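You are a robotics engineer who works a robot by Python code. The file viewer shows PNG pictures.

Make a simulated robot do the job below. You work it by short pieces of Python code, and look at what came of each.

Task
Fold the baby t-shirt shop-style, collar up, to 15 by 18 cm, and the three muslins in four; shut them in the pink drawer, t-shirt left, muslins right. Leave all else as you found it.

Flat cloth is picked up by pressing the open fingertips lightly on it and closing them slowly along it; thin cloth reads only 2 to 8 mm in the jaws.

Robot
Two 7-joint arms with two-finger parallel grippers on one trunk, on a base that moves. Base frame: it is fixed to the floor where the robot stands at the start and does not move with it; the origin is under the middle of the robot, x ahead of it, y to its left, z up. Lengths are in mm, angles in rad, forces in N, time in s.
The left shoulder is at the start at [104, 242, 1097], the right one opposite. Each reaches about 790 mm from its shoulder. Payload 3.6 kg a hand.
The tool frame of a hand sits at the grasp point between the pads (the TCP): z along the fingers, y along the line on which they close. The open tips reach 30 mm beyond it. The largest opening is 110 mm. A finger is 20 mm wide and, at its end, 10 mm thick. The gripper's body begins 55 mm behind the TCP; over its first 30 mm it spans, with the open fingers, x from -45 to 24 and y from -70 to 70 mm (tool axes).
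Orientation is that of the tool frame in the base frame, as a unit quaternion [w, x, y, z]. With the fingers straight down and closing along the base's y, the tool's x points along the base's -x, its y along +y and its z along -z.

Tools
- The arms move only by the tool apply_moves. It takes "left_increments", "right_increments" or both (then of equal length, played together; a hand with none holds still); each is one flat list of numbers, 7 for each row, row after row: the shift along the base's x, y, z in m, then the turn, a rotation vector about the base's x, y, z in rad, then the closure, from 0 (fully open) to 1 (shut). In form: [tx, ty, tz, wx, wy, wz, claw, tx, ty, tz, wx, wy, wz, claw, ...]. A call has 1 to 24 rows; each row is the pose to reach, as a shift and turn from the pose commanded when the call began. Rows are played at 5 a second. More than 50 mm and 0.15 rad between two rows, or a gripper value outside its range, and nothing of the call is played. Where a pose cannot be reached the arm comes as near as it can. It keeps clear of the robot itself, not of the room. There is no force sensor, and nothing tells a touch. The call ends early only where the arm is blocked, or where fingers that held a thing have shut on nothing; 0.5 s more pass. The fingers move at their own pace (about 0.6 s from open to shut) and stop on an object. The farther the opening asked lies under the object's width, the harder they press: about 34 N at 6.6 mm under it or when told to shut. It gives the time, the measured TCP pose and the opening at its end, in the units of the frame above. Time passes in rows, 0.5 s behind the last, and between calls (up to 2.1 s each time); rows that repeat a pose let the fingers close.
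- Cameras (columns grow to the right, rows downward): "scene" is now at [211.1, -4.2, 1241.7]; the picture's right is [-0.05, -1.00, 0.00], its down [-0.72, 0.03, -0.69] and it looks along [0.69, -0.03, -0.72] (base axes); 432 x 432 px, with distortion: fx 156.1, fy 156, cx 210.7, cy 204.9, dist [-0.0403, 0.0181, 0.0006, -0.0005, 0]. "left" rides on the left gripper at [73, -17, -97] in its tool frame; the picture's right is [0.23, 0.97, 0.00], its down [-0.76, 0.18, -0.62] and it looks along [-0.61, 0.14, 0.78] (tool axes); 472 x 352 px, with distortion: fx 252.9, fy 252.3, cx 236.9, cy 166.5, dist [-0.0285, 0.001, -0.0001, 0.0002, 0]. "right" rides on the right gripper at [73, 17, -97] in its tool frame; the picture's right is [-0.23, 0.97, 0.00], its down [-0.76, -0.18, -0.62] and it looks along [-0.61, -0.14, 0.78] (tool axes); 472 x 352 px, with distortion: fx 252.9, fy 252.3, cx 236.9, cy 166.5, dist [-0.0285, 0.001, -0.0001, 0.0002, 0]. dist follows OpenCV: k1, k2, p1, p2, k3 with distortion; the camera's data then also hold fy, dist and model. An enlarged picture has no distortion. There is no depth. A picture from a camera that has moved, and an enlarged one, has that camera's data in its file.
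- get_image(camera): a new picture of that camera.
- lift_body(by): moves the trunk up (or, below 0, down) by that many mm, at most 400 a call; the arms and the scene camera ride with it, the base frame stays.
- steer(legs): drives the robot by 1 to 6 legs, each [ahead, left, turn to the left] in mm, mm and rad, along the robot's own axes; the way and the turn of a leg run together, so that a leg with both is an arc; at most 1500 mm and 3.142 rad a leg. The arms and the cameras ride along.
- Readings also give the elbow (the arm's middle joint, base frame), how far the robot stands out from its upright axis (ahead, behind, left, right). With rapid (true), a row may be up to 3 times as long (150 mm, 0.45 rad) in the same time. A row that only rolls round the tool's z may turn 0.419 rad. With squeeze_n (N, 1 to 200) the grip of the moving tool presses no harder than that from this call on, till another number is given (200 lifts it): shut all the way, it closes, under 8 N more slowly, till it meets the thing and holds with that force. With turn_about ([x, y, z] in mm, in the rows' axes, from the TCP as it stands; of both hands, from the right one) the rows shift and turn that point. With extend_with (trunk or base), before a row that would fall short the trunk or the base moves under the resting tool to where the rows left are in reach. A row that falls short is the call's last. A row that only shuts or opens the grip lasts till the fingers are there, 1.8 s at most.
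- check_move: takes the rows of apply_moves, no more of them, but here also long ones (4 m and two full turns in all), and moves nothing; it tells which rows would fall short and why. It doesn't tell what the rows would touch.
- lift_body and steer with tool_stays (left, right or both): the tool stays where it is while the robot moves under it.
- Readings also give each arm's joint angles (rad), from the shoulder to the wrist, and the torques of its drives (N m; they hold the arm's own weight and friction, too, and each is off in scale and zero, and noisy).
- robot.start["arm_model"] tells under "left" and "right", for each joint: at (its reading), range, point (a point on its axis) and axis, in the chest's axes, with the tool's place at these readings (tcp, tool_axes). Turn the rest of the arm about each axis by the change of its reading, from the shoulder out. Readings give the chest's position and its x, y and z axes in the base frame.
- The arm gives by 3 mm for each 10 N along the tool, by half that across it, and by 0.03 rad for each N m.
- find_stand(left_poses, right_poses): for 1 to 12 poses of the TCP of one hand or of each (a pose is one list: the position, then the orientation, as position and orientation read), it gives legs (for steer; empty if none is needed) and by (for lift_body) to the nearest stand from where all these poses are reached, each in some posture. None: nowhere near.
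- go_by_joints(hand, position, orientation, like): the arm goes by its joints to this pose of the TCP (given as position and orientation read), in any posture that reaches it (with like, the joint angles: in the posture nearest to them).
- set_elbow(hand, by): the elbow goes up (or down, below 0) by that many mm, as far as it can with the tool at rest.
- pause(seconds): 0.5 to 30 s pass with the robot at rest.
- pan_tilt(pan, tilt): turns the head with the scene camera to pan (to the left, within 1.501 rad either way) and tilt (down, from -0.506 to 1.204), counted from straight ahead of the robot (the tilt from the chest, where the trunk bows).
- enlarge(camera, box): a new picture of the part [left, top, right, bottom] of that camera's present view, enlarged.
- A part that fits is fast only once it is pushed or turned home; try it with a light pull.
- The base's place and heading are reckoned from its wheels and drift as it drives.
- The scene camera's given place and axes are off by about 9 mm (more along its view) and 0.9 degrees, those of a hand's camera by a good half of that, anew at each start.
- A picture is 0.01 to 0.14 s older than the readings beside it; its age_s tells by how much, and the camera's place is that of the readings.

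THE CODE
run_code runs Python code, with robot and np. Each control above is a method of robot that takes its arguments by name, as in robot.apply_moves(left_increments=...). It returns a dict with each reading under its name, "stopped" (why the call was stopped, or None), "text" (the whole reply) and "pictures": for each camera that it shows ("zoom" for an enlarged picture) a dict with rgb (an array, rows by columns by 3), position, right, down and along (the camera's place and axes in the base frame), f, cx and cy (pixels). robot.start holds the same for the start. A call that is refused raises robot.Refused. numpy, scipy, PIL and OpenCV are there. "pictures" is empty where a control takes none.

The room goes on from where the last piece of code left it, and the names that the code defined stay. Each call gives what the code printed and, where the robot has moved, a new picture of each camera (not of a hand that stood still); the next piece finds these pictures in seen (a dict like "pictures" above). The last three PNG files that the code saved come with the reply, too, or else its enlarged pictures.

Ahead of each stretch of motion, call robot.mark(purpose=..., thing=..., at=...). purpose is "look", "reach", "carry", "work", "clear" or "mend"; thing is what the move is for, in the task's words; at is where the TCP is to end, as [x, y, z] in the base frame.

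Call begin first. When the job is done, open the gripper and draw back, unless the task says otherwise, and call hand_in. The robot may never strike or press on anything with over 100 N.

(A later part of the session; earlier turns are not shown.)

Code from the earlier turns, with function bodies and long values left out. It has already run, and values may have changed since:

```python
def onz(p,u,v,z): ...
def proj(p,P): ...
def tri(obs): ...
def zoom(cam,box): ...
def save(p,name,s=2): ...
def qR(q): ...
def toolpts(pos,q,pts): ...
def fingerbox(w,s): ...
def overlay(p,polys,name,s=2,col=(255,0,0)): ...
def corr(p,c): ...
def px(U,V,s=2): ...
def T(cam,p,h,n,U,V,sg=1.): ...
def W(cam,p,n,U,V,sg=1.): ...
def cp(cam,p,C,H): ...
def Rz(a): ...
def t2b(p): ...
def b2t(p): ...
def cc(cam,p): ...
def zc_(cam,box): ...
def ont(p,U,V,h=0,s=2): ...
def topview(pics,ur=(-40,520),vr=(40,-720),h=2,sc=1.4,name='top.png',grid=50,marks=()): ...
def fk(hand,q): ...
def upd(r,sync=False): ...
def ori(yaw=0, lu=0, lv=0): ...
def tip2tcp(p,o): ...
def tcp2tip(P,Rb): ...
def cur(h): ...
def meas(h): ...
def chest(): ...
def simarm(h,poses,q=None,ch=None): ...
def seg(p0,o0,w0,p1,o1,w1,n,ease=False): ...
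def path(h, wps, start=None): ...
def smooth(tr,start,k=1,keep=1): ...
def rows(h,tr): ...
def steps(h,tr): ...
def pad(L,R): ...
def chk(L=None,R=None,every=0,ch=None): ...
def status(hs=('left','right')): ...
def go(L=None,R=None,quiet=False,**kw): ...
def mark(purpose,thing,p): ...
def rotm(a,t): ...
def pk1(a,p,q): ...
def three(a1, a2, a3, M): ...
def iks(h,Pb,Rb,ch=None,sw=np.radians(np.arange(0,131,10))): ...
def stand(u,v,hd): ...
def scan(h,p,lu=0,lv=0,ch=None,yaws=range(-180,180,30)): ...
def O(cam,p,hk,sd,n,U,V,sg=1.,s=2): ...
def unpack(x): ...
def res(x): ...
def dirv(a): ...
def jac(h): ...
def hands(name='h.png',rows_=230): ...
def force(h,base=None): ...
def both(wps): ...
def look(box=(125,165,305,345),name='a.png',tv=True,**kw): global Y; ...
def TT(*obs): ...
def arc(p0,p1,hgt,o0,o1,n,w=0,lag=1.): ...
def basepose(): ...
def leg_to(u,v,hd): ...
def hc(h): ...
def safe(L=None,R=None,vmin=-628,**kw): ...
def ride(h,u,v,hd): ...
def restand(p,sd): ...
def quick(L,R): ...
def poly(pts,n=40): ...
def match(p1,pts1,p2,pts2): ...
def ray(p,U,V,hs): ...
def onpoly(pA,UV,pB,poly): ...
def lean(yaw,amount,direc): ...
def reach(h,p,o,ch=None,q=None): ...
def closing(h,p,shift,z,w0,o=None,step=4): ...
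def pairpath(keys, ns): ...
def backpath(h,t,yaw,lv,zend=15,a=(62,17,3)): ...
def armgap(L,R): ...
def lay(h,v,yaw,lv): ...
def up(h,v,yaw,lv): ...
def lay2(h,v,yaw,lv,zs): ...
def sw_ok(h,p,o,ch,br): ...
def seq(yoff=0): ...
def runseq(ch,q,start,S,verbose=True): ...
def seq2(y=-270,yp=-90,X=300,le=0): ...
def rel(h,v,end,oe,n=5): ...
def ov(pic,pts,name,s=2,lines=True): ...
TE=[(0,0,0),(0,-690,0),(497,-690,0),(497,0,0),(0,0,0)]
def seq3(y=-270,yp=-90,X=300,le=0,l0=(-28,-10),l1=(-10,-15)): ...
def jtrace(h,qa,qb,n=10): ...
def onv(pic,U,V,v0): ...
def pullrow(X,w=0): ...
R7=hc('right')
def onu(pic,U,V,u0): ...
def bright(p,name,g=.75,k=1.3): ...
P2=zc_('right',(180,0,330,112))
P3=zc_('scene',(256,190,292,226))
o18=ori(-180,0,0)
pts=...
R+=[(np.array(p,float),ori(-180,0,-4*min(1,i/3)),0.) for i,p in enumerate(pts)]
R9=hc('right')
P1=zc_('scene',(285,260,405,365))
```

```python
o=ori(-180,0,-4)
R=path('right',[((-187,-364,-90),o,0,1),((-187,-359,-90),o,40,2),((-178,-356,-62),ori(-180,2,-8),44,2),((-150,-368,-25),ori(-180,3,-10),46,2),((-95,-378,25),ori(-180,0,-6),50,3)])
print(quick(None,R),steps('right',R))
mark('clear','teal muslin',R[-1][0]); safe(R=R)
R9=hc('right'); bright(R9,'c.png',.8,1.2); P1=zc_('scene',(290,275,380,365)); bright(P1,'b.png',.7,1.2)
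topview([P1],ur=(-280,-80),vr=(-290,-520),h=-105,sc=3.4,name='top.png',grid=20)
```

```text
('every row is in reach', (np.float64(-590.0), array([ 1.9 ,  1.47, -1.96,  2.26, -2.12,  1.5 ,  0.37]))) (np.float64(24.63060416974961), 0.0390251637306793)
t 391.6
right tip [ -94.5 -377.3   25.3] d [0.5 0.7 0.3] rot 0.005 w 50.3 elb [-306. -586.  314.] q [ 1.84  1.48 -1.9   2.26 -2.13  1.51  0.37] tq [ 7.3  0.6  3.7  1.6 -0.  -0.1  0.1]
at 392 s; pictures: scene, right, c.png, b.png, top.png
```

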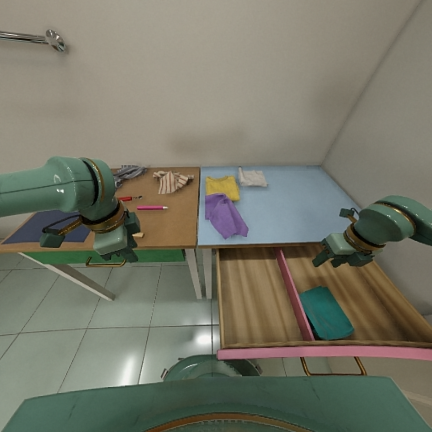

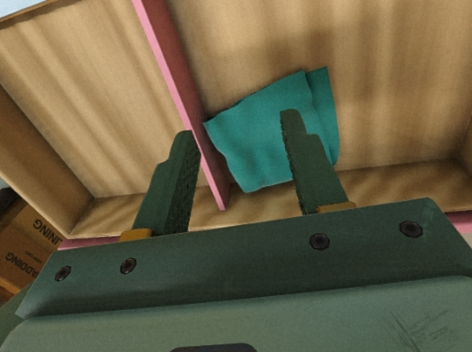

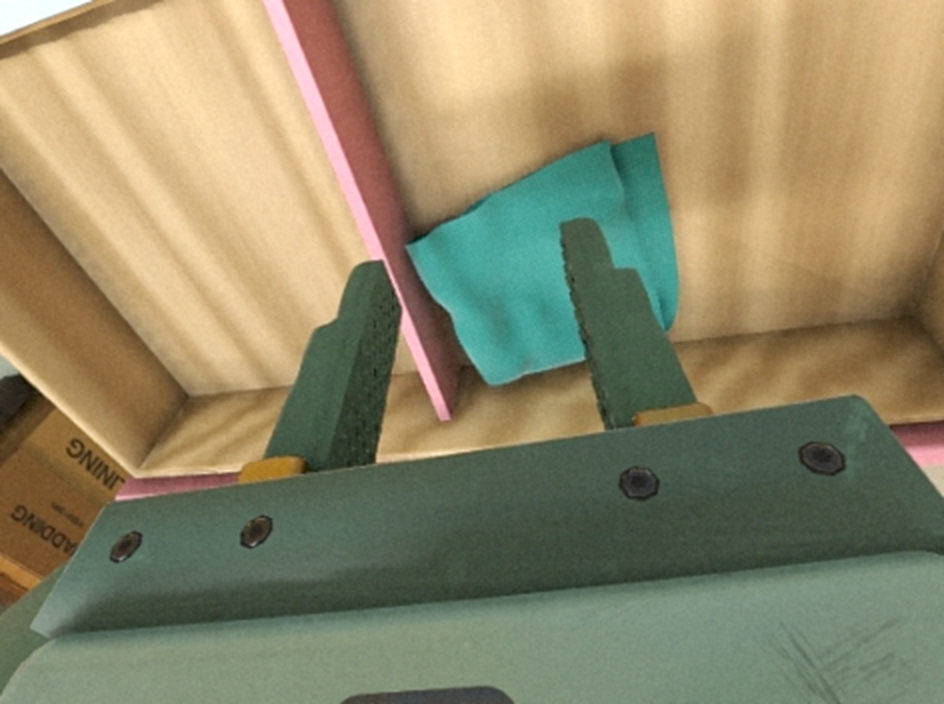

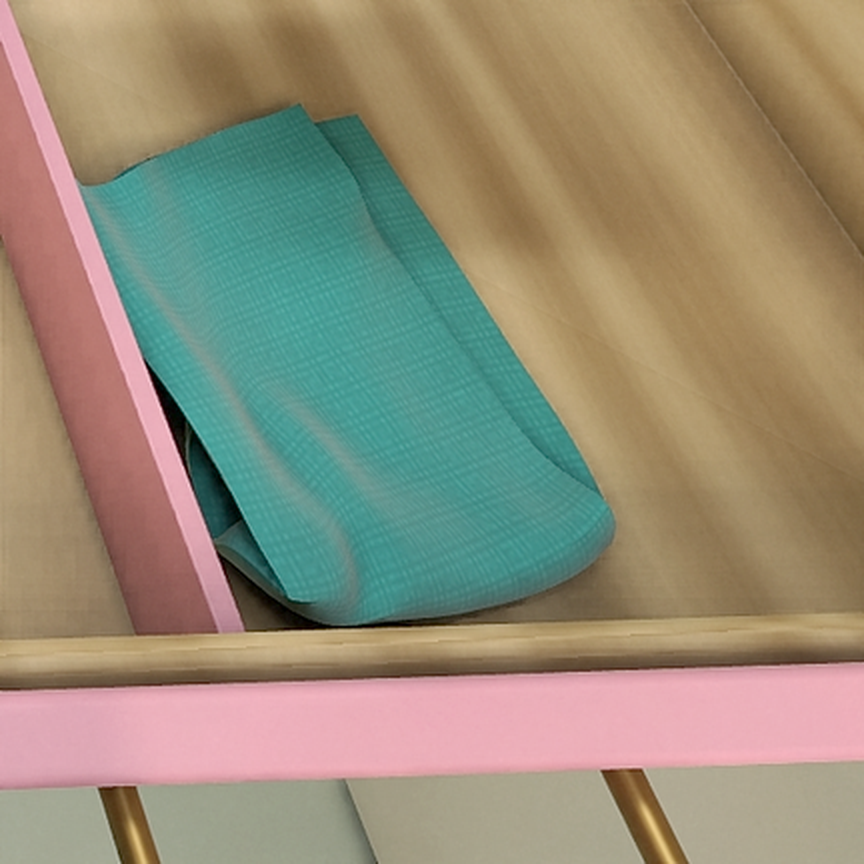

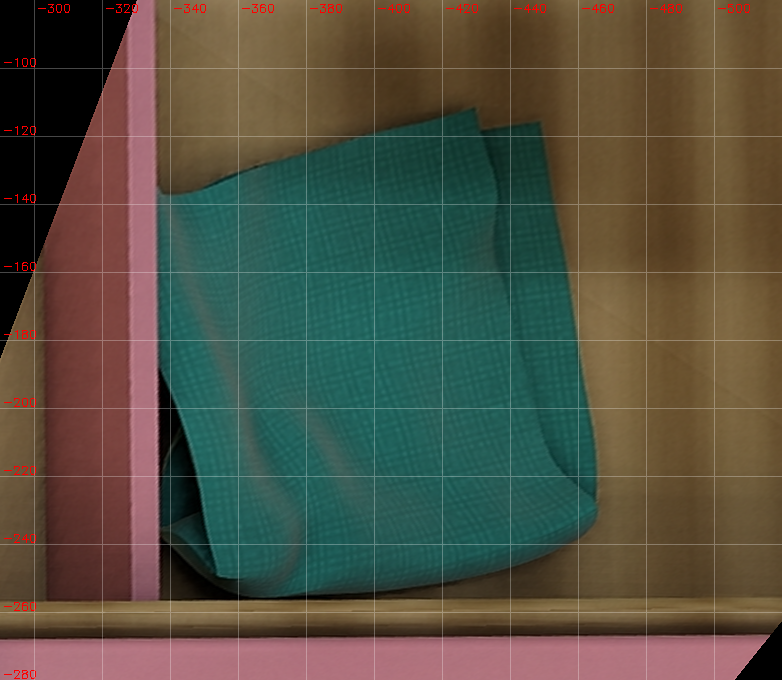

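```python
for z in (-774,-500,-300): print(z,[ont(R7,U,V,z) for U,V in [(826,396),(944,378)]],[ont(R9,U,V,z) for U,V in [(45,400),(110,497),(15,380),(5,580)]])
print(TT((R7,826,396),(R9,45,400)))
save(hc('left'),'c.png')
for hd in (0.4,0.5,0.6):
    ch=stand(-478,-41,hd)
    for le in (-15,-20,-25):
        d,o=iks('right',*tip2tcp(np.array([368.,-225,2]),ori(-180,le,0)),ch=ch); print(hd,le,round(d),len(o))
print(robot.start.keys())
```

```text
-774 [array([-772.5, 1090.6, -774. ]), array([-1113.2,  1093.6,  -774. ])] [array([-828.1, 1308.7, -774. ]), array([-1373.8,  1507.4,  -774. ]), array([-732.5, 1340.5, -774. ]), array([-2148.6,  2948.3,  -774. ])]
-500 [array([-568.2,  748.8, -500. ]), array([-821.3,  751.1, -500. ])] [array([-587.3,  798.5, -500. ]), array([-971.1,  938.3, -500. ]), array([-520.1,  820.9, -500. ]), array([-1516. ,  1951.7,  -500. ])]
-300 [array([-419.1,  499.4, -300. ]), array([-608.2,  501.1, -300. ])] [array([-411.5,  426.1, -300. ]), array([-677.1,  522.8, -300. ]), array([-365. ,  441.6, -300. ]), array([-1054.3,  1224.3,  -300. ])]
(array([-516.5,  656.2, -424.8]), [3.7, 3.7])
0.4 -15 609 0
0.4 -20 592 25
0.4 -25 576 24
0.5 -15 593 25
0.5 -20 576 24
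0.5 -25 560 24
0.6 -15 579 24
0.6 -20 562 24
0.6 -25 546 26
dict_keys(['stopped', 'text', 't', 'left_position', 'left_orientation', 'left_width', 'left_joint angles', 'left_joint torques', 'left_elbow', 'right_position', 'right_orientation', 'right_width', 'right_joint angles', 'right_joint torques', 'right_elbow', 'trunk travel left (down, up)', 'robot x, y, heading', 'stands out', 'chest position', 'chest axes', 'head pan, tilt', 'pictures', 'arm_model'])
at 392 s; pictures: c.png
```

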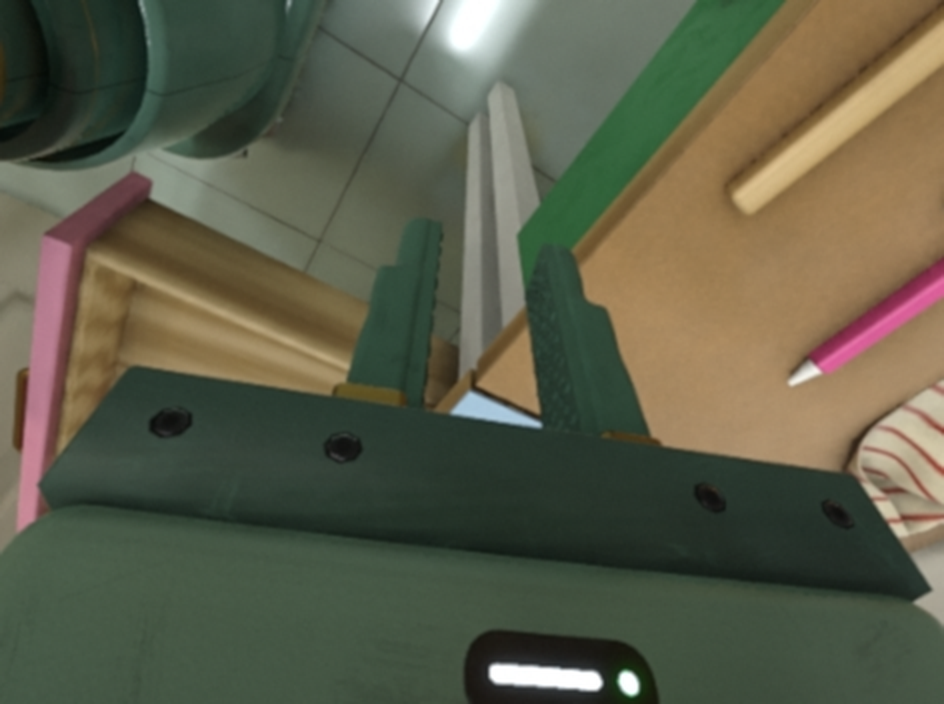

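```python
mark('reach','grey muslin',(368,-222,2))
R=path('right',[((20,-480,95),ori(-205,-6,-6),52,5)])
safe(R=R)
r=robot.steer(legs=[leg_to(-480,-41,0.57)]); upd(r,True); print(r['stopped'],basepose()); status()
look(box=(250,130,420,300),ur=(0,520),vr=(40,-450))
```

```text
t 393.2
right tip [  20.1 -479.2   94.4] d [ 0.1  0.8 -0.6] rot 0.005 w 50.3 elb [-281. -580.  331.] q [ 2.02  1.4  -1.83  1.76 -1.98  1.64  0.31] tq [ 9.2 -1.3  4.7  0.1 -0.1 -0.2  0.2]
None (np.float64(-480.4784567272512), np.float64(-36.61762309212753), np.float64(0.5725699527552844))
left tip [-254.7  327.8  120. ] d [0. 0. 0.] rot 0.000 w 28.5 elb [-463.  529.  321.] q [ 1.8   0.91 -1.48  2.35  2.28 -2.    0.87] tq [11.  -0.3  6.  -1.4 -0.  -0.1 -0.1]
right tip [ 174.1 -153.2   94.6] d [0. 0. 0.] rot 0.000 w 50.3 elb [ -29. -397.  331.] q [ 2.02  1.4  -1.83  1.76 -1.98  1.64  0.31] tq [ 9.4 -1.3  4.8  0.1  0.1 -0.2  0.1]
at 395 s; pictures: scene, right, left, a.png, top.png
```

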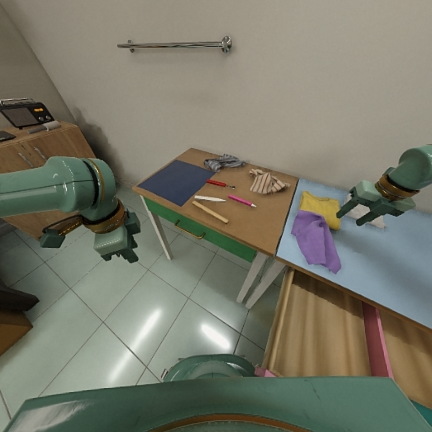

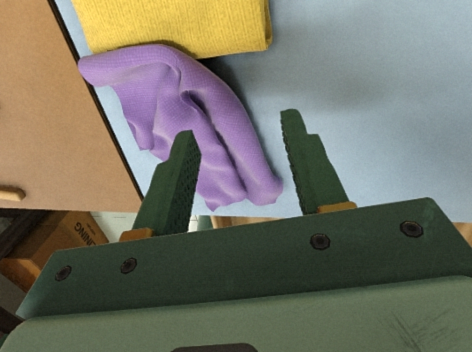

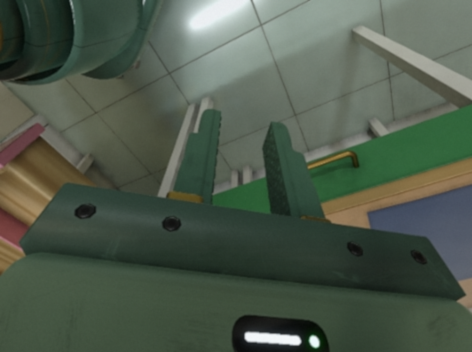

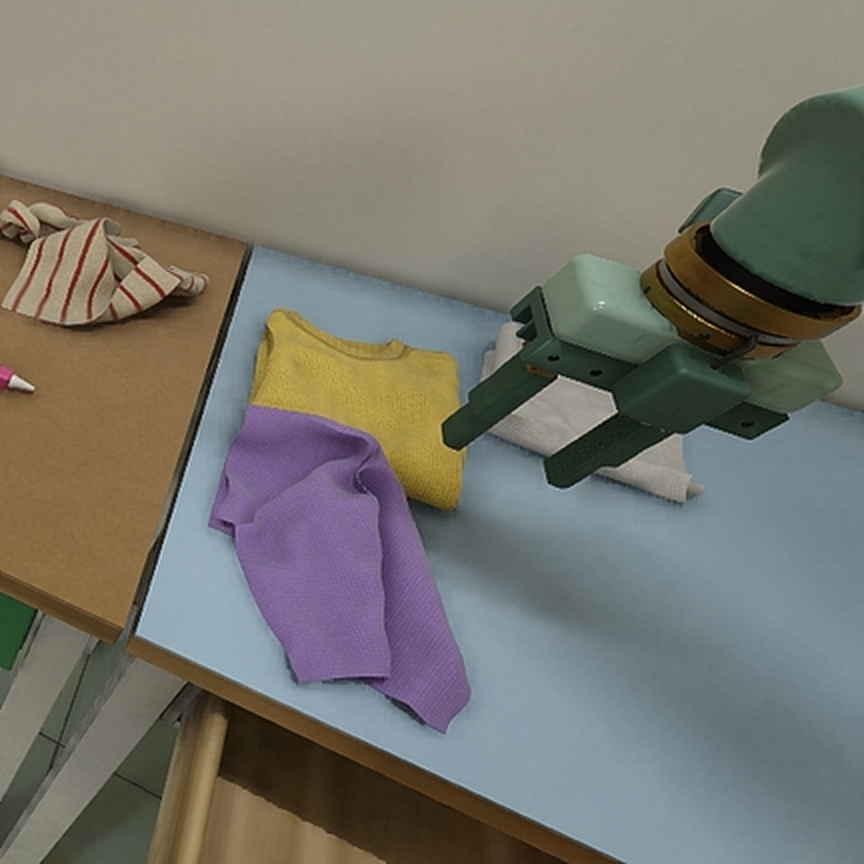

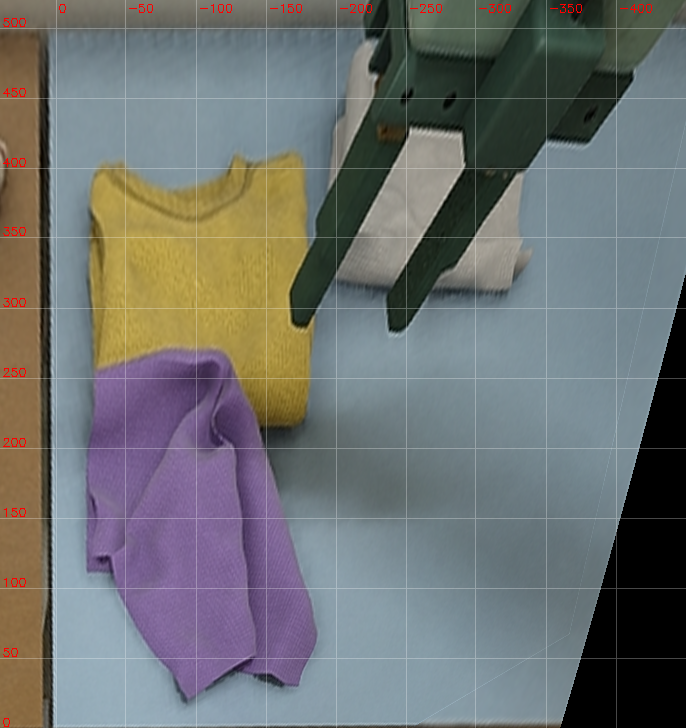

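```python
oG=ori(-180,-15,2)
R=path('right',[((290,-190,80),ori(-177,-10,0),52,4),((356,-208,52),oG,52,3)])
R=smooth(R,cur('right')[0],1,1)
print(quick(None,R),steps('right',R)); safe(R=R)
R9=hc('right'); save(R9,'c.png'); P1=zc_('scene',(320,170,400,250)); bright(P1,'a.png',1.,1.2)
P2=zc_('right',(170,0,370,150)); bright(P2,'b.png',1.2,1.1)
```

```text
('every row is in reach', (np.float64(-386.0), array([ 1.82,  1.02, -1.83,  0.93, -1.96,  1.37,  0.11]))) (np.float64(29.317056311474932), 0.05180274254043202)
t 397.1
right tip [ 355.7 -208.    51.8] d [-0.3 -0.  -0.2] rot 0.003 w 50.3 elb [  30. -301.  314.] q [ 1.8   1.03 -1.8   0.93 -1.98  1.38  0.11] tq [14.4  0.3  3.3 -0.9 -0.3 -0.2  0.1]
at 397 s; pictures: scene, right, c.png, a.png, b.png
```

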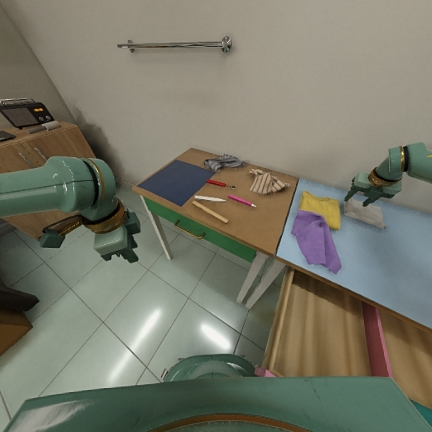

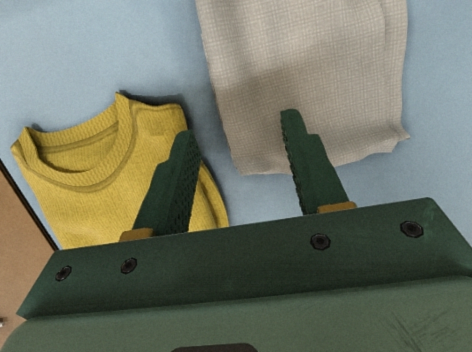

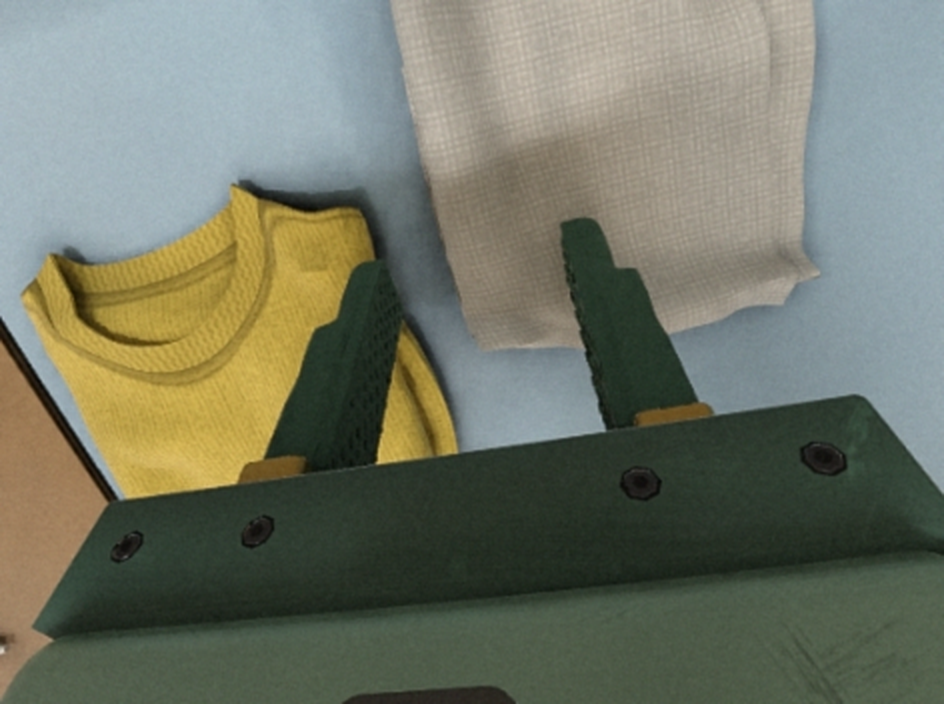

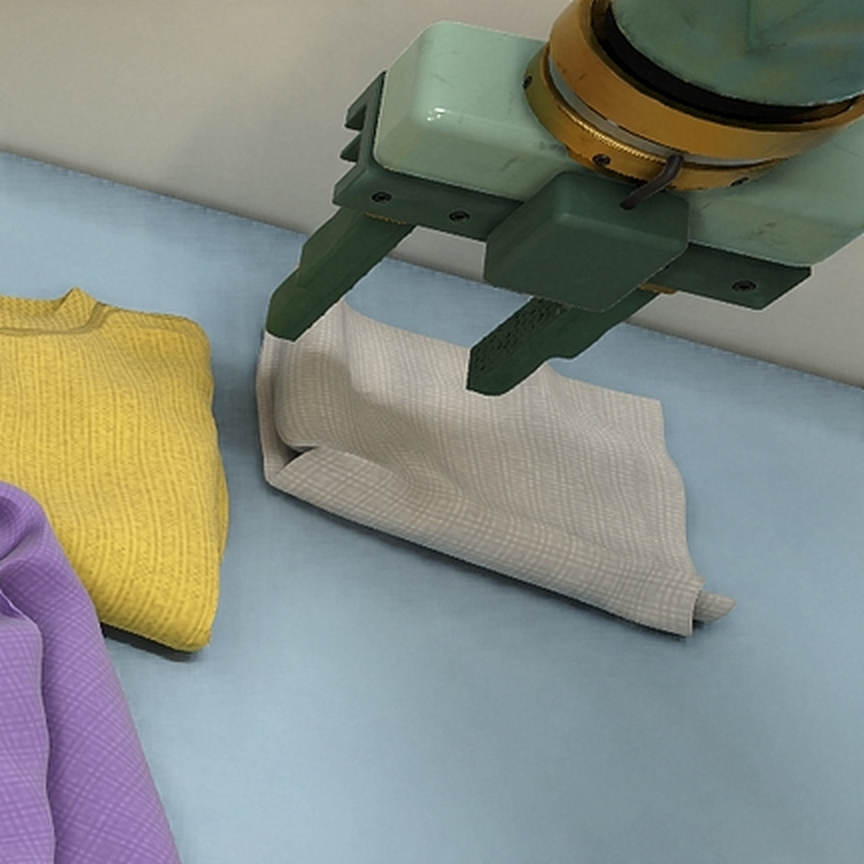

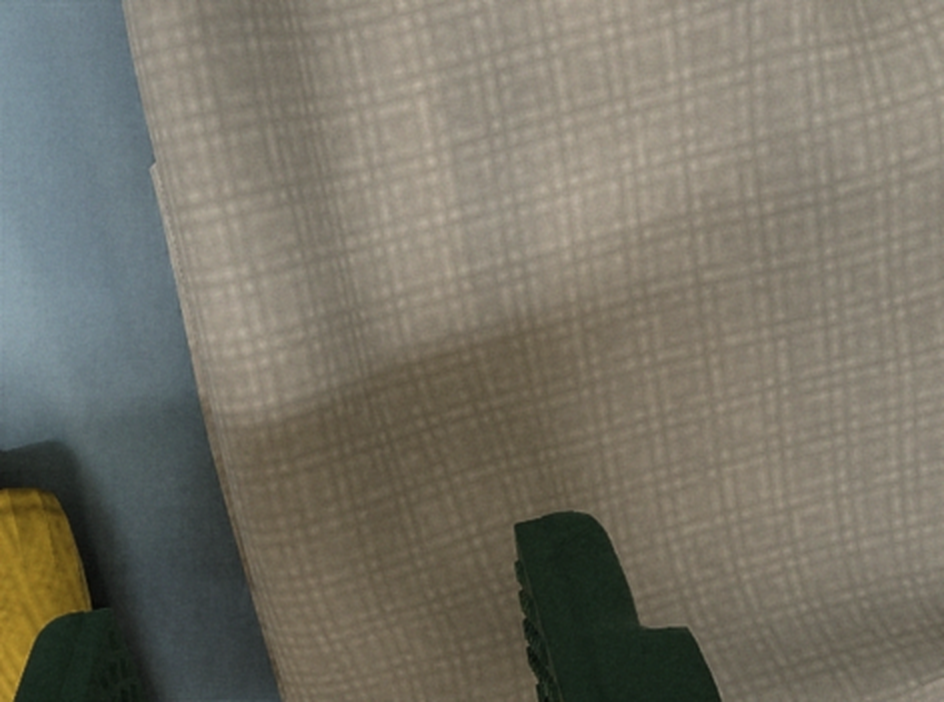

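```python
print('grey left',[ont(R9,U,V,6) for U,V in [(391,0),(402,68),(430,190),(463,315),(480,348)]])
print('shirt right',[ont(R9,U,V,8) for U,V in [(362,210),(377,260),(405,325),(445,400),(458,450)]])
print('grey right',[ont(R9,U,V,4) for U,V in [(815,0),(805,200),(821,273),(783,304)]])
print('table left',[ont(R9,U,V,0) for U,V in [(3,320),(118,500)]])
print(TT((P1,735,604),(R9,821,273)),TT((P1,76,288),(R9,233,184)))
```

```text
grey left [array([ 437.9, -199.4,    6. ]), array([ 418.1, -197.5,    6. ]), array([ 377.2, -196.5,    6. ]), array([ 326.7, -196.9,    6. ]), array([ 310.9, -200.4,    6. ])]
shirt right [array([ 376. , -170.4,    8. ]), array([ 356.6, -170.2,    8. ]), array([ 328.2, -173.2,    8. ]), array([ 290.7, -180.4,    8. ]), array([ 263.9, -179.7,    8. ])]
grey right [array([ 408.4, -332.3,    4. ]), array([ 343.9, -330.2,    4. ]), array([ 313.8, -337.1,    4. ]), array([ 303.7, -322.8,    4. ])]
table left [array([365.3,   3.5,   0. ]), array([261.7,   3.2,   0. ])]
(array([ 319.5, -329.1,   16.5]), [0.4, 0.4]) (array([ 396.1, -126.5,    9.3]), [0.9, 0.9])
at 397 s; pictures: none, as the robot has not moved
```

```python
oG=ori(-180,-15,3); pG=np.array([367.,-213,2.5])
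R=path('right',[((364,-213,20),oG,49,2),(pG,oG,49,2)])+closing('right',pG,(0,-19,0),2.5,49,oG,step=4.5)
print(quick(None,R)); mark('reach','grey muslin',R[-1][0]); safe(R=R)
R=path('right',[((365,-236,22),oG,0,2),((358,-246,55),ori(-180,-12,0),0,2)])
mark('carry','grey muslin',(-48,-362,-88)); safe(R=R)
R9=hc('right'); save(R9,'c.png'); P1=zc_('scene',(335,170,405,240)); bright(P1,'a.png',1.,1.2)
```

```text
('every row is in reach', (np.float64(-291.0), array([ 1.66,  0.96, -1.76,  0.72, -1.89,  1.26,  0.02])))
t 400.2
right tip [ 367.1 -228.2    9.1] d [0.1 3.8 6.6] rot 0.009 w 3.3 elb [  35. -281.  289.] q [ 1.67  0.96 -1.75  0.74 -1.9   1.27  0.02] tq [ 7.2  3.4 -0.3 -1.6 -0.4  0.4  0.1]
t 401.6
right tip [ 358.  -246.    54.9] d [ 0.   0.  -0.1] rot 0.003 w 3.0 elb [  31. -301.  311.] q [ 1.79  1.03 -1.76  0.77 -1.9   1.44 -0.1 ] tq [14.8  1.   2.6 -1.2 -0.2 -0.2  0.1]
at 402 s; pictures: scene, right, c.png, a.png
```

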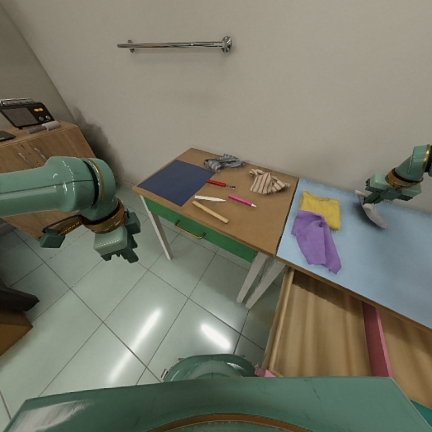

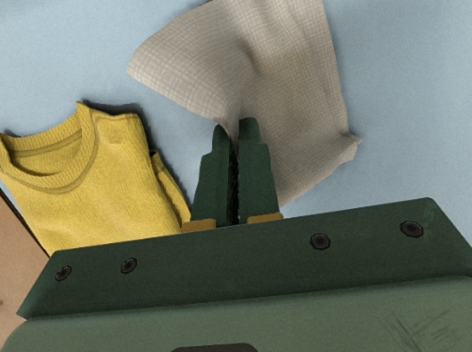

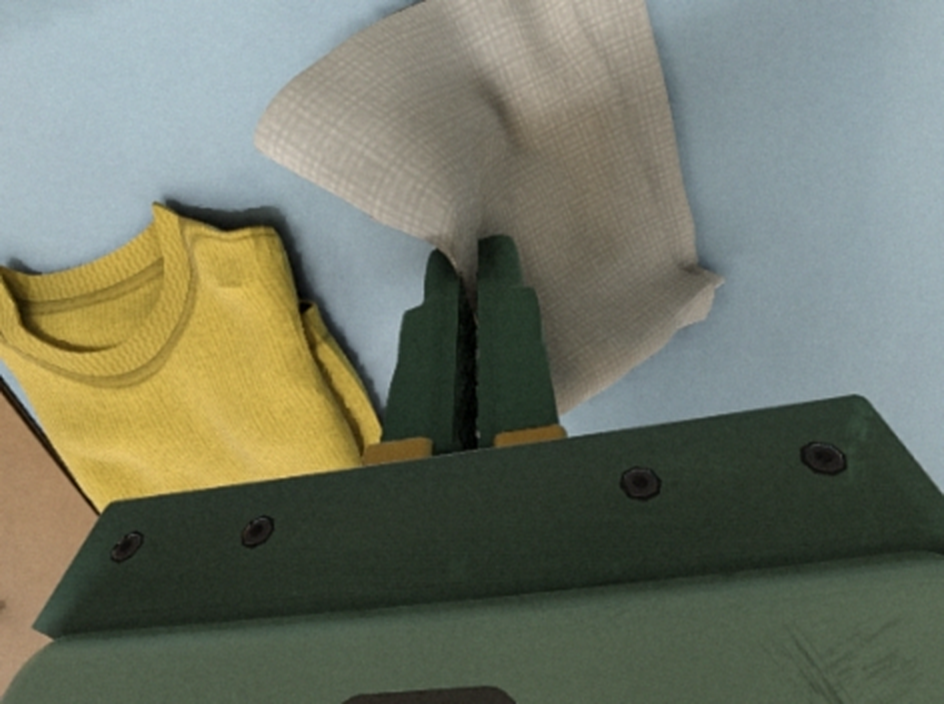

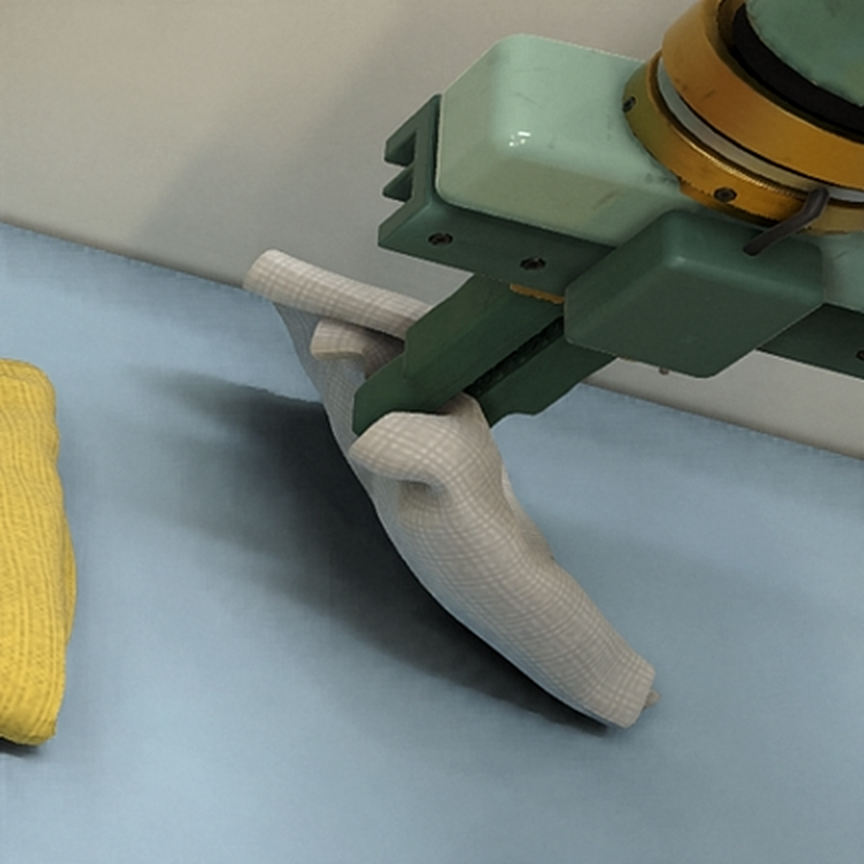

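```python
R=path('right',[((340,-255,105),ori(-176,-8,0),0,3),((295,-215,160),ori(-162,-3,0),0,3),((228,-150,178),ori(-142,0,0),0,4)])
R=smooth(R,cur('right')[0],1,1)
print(quick(None,R),steps('right',R)); safe(R=R)
R9=hc('right'); save(R9,'c.png'); P1=zc_('scene',(320,140,420,240)); bright(P1,'a.png',1.,1.2)
print(ride('right',-478,-50,-0.1)[0],ride('left',-478,-50,-0.1)[0])
```

```text
('every row is in reach', (np.float64(-337.0), array([ 2.23,  1.14, -1.92,  1.4 , -2.07,  2.  , -0.52]))) (np.float64(26.769592756318005), 0.08823286986716422)
t 404.1
right tip [ 227.8 -150.3  178.3] d [-0.2 -0.3  0.3] rot 0.004 w 3.0 elb [   7. -338.  378.] q [ 2.24  1.14 -1.94  1.4  -2.05  1.99 -0.52] tq [13.2 -4.1  4.4 -1.4  0.   0.   0. ]
[   5.551 -580.071  178.   ] [-74.325  94.359 120.048]
at 404 s; pictures: scene, right, c.png, a.png
```

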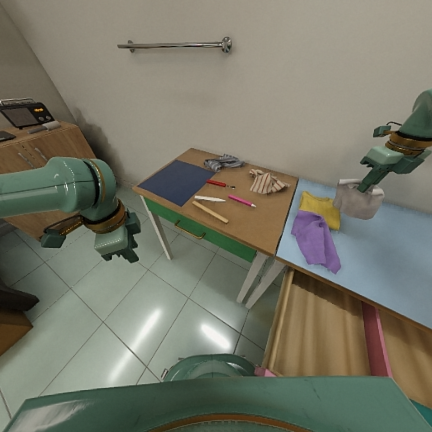

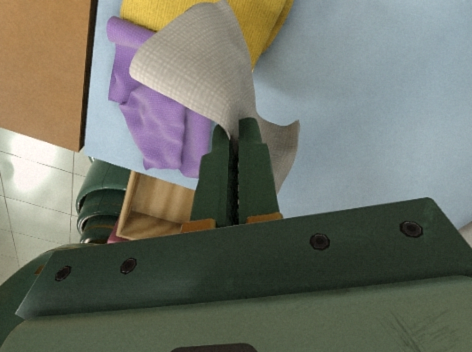

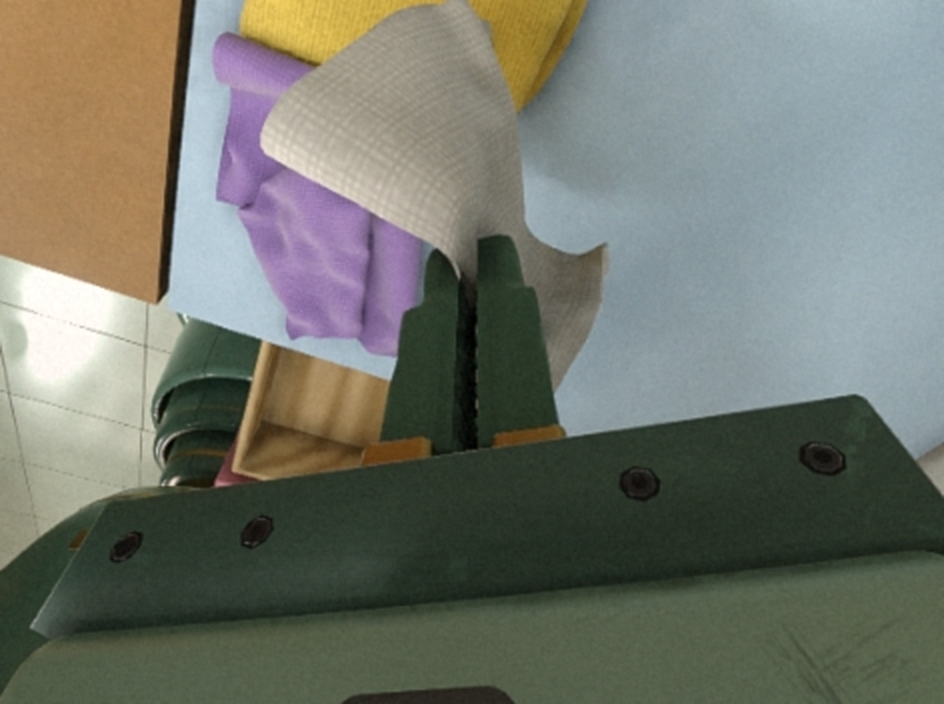

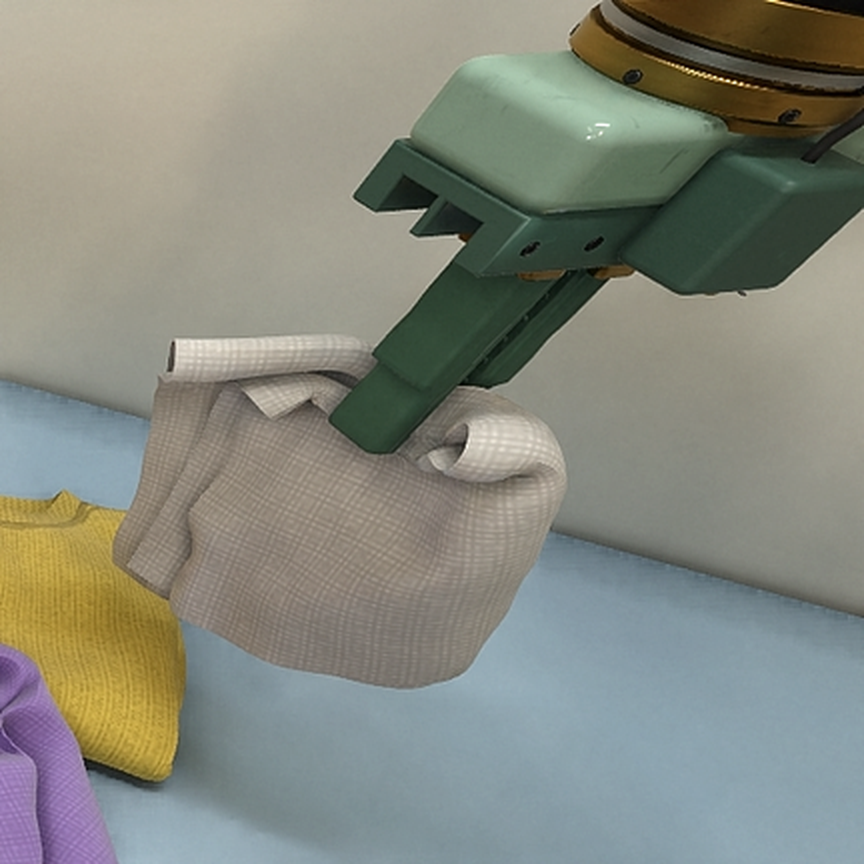

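```python
r=robot.steer(legs=[leg_to(-480,-48,-0.09)]); upd(r,True); print(r['stopped'],basepose()); status()
Z2=zc_('scene',(170,150,430,410))
DR=[(0,-72,-40),(-263,-72,-40),(-263,-607,-40),(0,-607,-40)]; DV=[(0,-305,-57),(-263,-305,-57),(-263,-312,-57),(0,-312,-57)]
ov(Z2,[TE,DR,DV],'a.png')
R9=hc('right'); ov(R9,[[(0,v,0) for v in range(-420,-700,-30)],[(u,-607,-40) for u in range(-263,1,33)],[(u,-312,-57) for u in range(-263,1,33)]],'c.png',lines=False)
```

```text
None (np.float64(-476.10143055762006), np.float64(-46.70779860647631), np.float64(-0.09343004724471554))
left tip [-76.4 102.8 119.7] d [0. 0. 0.] rot 0.000 w 28.5 elb [-118.  388.  322.] q [ 1.79  0.91 -1.48  2.34  2.28 -2.    0.86] tq [10.2  0.1  6.6 -1.1 -0.1  0.1 -0.1]
right tip [  12.  -571.1  178.4] d [0. 0. 0.] rot 0.000 w 3.0 elb [-277. -584.  378.] q [ 2.24  1.14 -1.94  1.4  -2.05  1.99 -0.52] tq [13.4 -3.9  4.  -1.4 -0.2  0.   0.2]
at 407 s; pictures: scene, right, left, a.png, c.png
```

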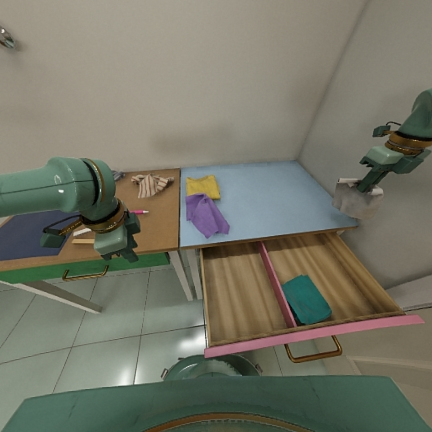

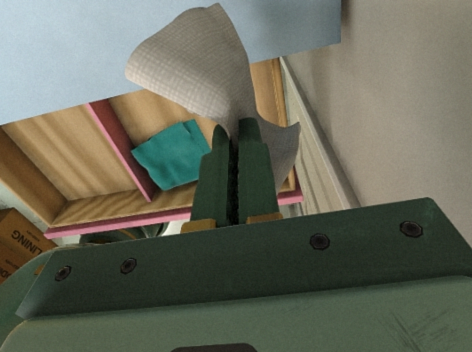

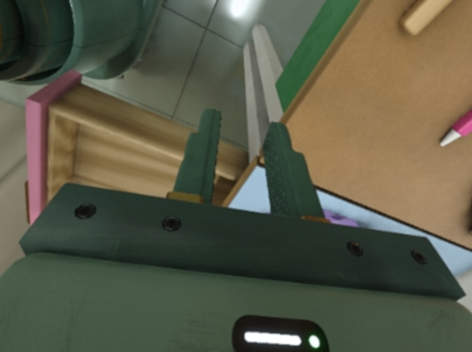

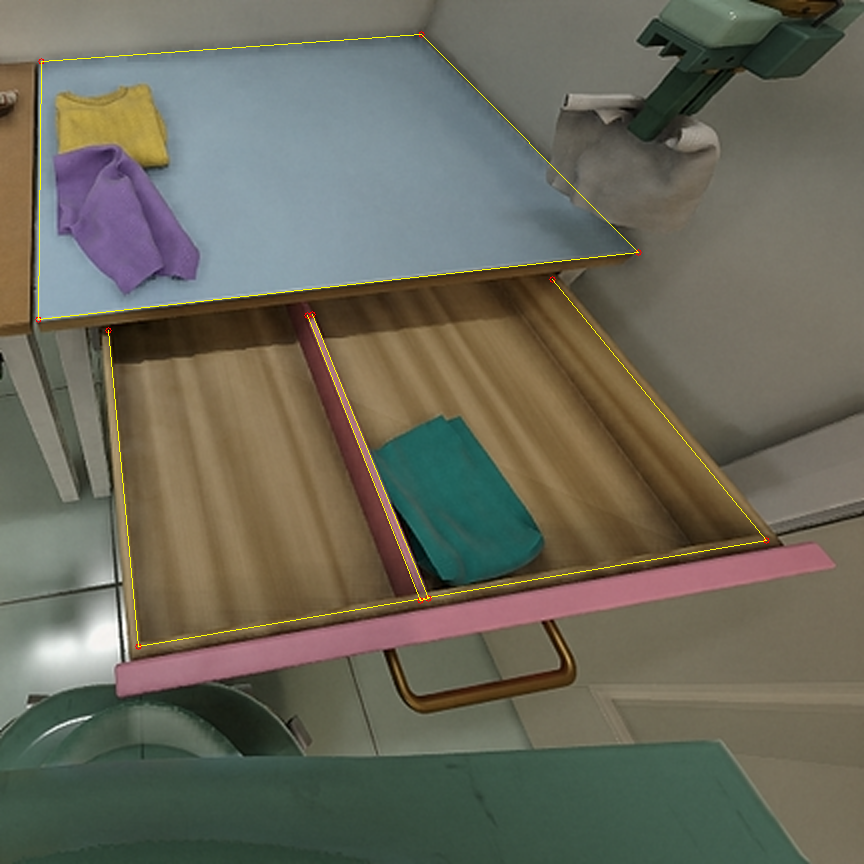

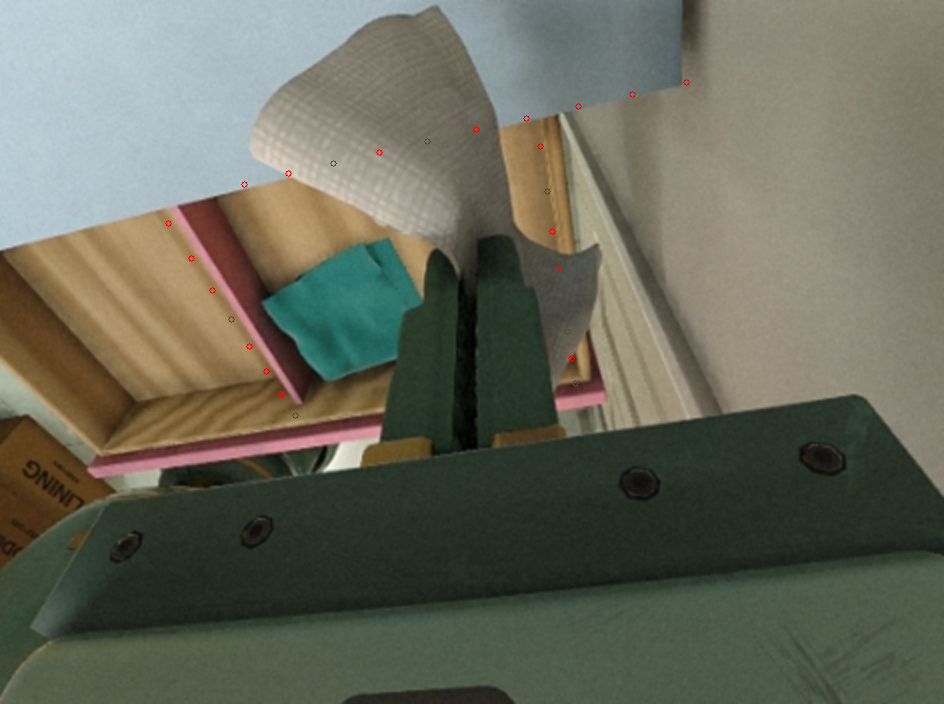

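```python
for z in (-57,-65,-72): print(z,'top right edge',[ont(R9,U,V,z) for U,V in [(178,207),(305,402)]],[ont(Z2,U,V,z) for U,V in [(314,314),(429,596)]])
for z in (-108,-113,-120,-126): print(z,'foot right',[ont(R9,U,V,z) for U,V in [(216,199),(265,285)]],'left-front floor corner',ont(R9,135,402,z),'right wall foot',[ont(Z2,U,V,z) for U,V in [(540,345),(690,548)]])
print('teal corner',TT((Z2,462,418),(R9,388,239)),TT((Z2,443,416),(R9,364,243)))
print('grey far top corner',TT((Z2,566,100),(R9,251,140)),'grey bottom far',TT((Z2,549,182),(R9,436,8)))
```

```text
-57 top right edge [array([ -21.9, -327.6,  -57. ]), array([-247.1, -331.2,  -57. ])] [array([  -0.2, -313.8,  -57. ]), array([-261.7, -313.3,  -57. ])]
-65 top right edge [array([ -24.4, -321.8,  -65. ]), array([-254.5, -325.4,  -65. ])] [array([   4. , -317.4,  -65. ]), array([-261.4, -316.9,  -65. ])]
-72 top right edge [array([ -26.6, -316.7,  -72. ]), array([-261. , -320.4,  -72. ])] [array([   7.7, -320.6,  -72. ]), array([-261.1, -320.1,  -72. ])]
-108 foot right [array([ -38.7, -327.8, -108. ]), array([-131.1, -327.4, -108. ])] left-front floor corner [-250.8  -90.9 -108. ] right wall foot [array([ -49.2, -596.5, -108. ]), array([-256.9, -599.9, -108. ])]
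-113 foot right [array([ -40.3, -324.6, -113. ]), array([-133.7, -324.2, -113. ])] left-front floor corner [-254.9  -84.8 -113. ] right wall foot [array([ -47.2, -600.9, -113. ]), array([-256.7, -604.4, -113. ])]
-120 foot right [array([ -42.5, -320.1, -120. ]), array([-137.5, -319.7, -120. ])] left-front floor corner [-260.7  -76.3 -120. ] right wall foot [array([ -44.4, -607.2, -120. ]), array([-256.4, -610.7, -120. ])]
-126 foot right [array([ -44.3, -316.3, -126. ]), array([-140.7, -315.9, -126. ])] left-front floor corner [-265.6  -69.1 -126. ] right wall foot [array([ -42.1, -612.6, -126. ]), array([-256.1, -616.1, -126. ])]
teal corner (array([-115.2, -459.3, -118.5]), [0.4, 0.4]) (array([-111.8, -437. , -114.4]), [0.0, 0.0])
grey far top corner (array([  64.4, -529.8,  183.6]), [0.6, 0.6]) grey bottom far (array([  64.7, -573.8,   70.4]), [6.7, 6.7])
at 407 s; pictures: none, as the robot has not moved
```

```python
R=path('right',[((-55,-577,140),o18,0,3),((-74,-580,70),o18,0,2),((-76,-580,14),o18,0,2)])
R=smooth(R,cur('right')[0],1,1)
pts=[(-75,-560,-4),(-72,-528,-18),(-66,-494,-31),(-58,-462,-44),(-52,-434,-59),(-49,-409,-74),(-48,-389,-86),(-48,-374,-92)]
R+=[(np.array(p,float),o18,0.) for i,p in enumerate(pts)]
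print(quick(None,R),steps('right',R))
safe(R=R)
R9=hc('right'); bright(R9,'c.png',.8,1.2); P1=zc_('scene',(250,215,370,335)); bright(P1,'b.png',.7,1.2)
```

```text
('every row is in reach', (np.float64(-610.0), array([ 1.67,  0.93, -2.05,  1.86, -2.18,  1.22,  0.59]))) (np.float64(36.89173349139354), 0.002582449358429165)
t 410.4
right tip [ -48.4 -374.   -92.2] d [-0.4 -0.  -0.2] rot 0.006 w 3.0 elb [-217. -553.  281.] q [ 1.68  0.93 -2.05  1.86 -2.18  1.23  0.6 ] tq [12.4  1.5  3.7  1.7 -0.1 -0.1  0.1]
at 411 s; pictures: scene, right, c.png, b.png
```

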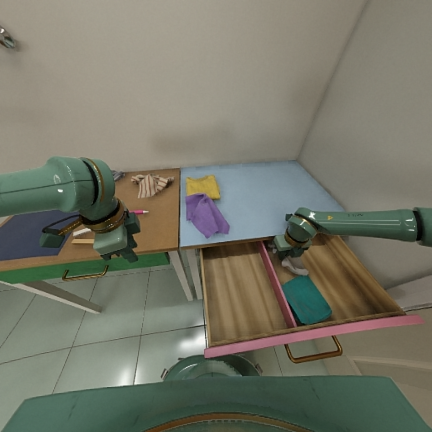

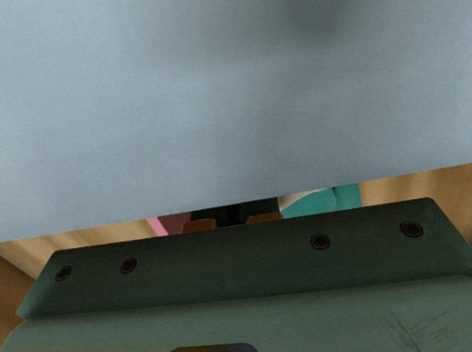

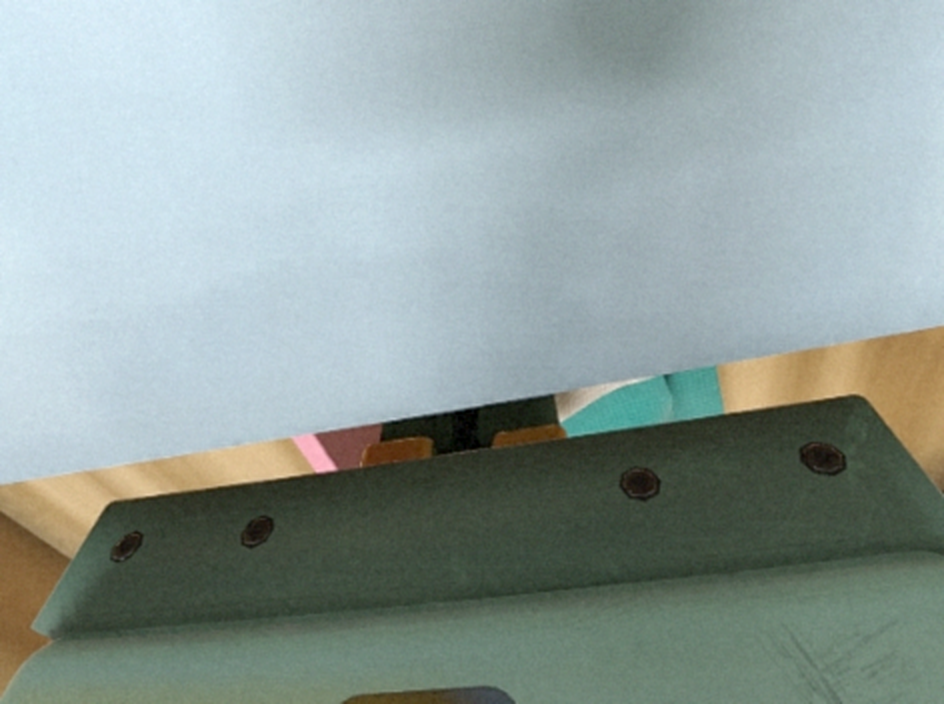

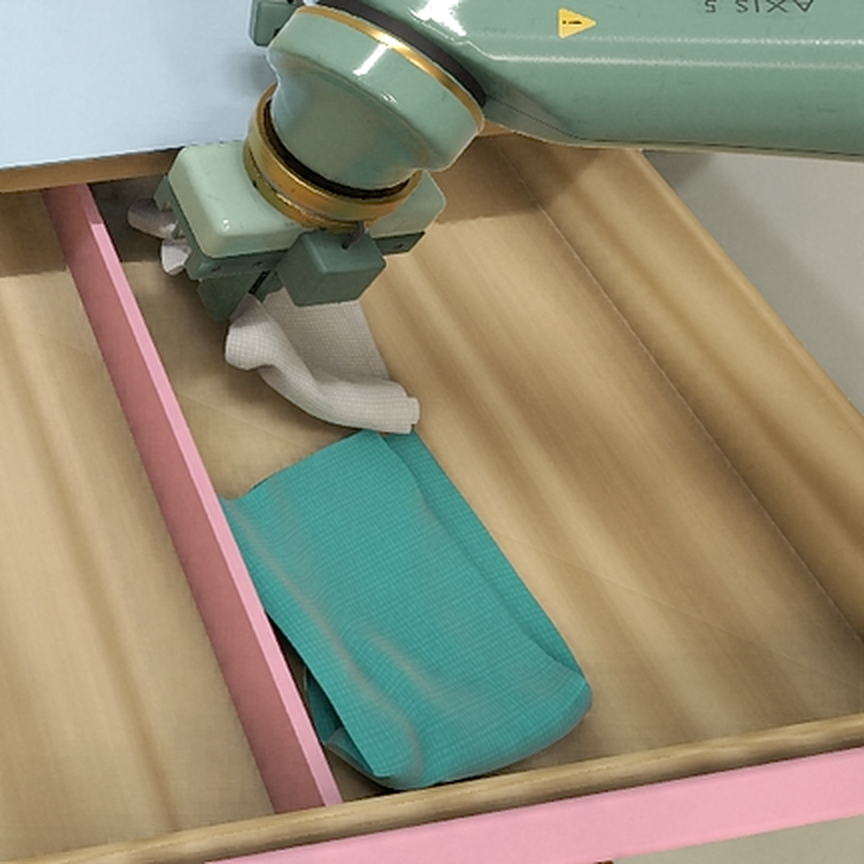

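```python
R=path('right',[((-48,-368,-93),o18,40,3),((-48,-365,-55),o18,44,2),((-46,-362,15),o18,40,2),((-30,-335,70),ori(-203,0,0),34,3)])
print(quick(None,R),steps('right',R))
mark('clear','grey muslin',R[-1][0]); safe(R=R)
R9=hc('right'); bright(R9,'c.png',.8,1.2); P1=zc_('scene',(255,222,345,312)); bright(P1,'b.png',.7,1.2)
P3=zc_('scene',(180,190,235,245)); bright(P3,'a.png',.8,1.2)
```

```text
('every row is in reach', (np.float64(-564.0), array([ 1.99,  0.93, -1.91,  2.02, -2.03,  1.62,  0.89]))) (np.float64(35.04639781775012), 0.13380857598623205)
t 413.1
right tip [ -30.6 -334.7   70.1] d [-0.6  0.3  0.1] rot 0.006 w 33.3 elb [-213. -552.  350.] q [ 1.99  0.93 -1.9   2.02 -2.04  1.62  0.9 ] tq [12.7 -0.1  4.2 -0.2 -0.  -0.1  0.1]
at 413 s; pictures: scene, right, c.png, b.png, a.png
```

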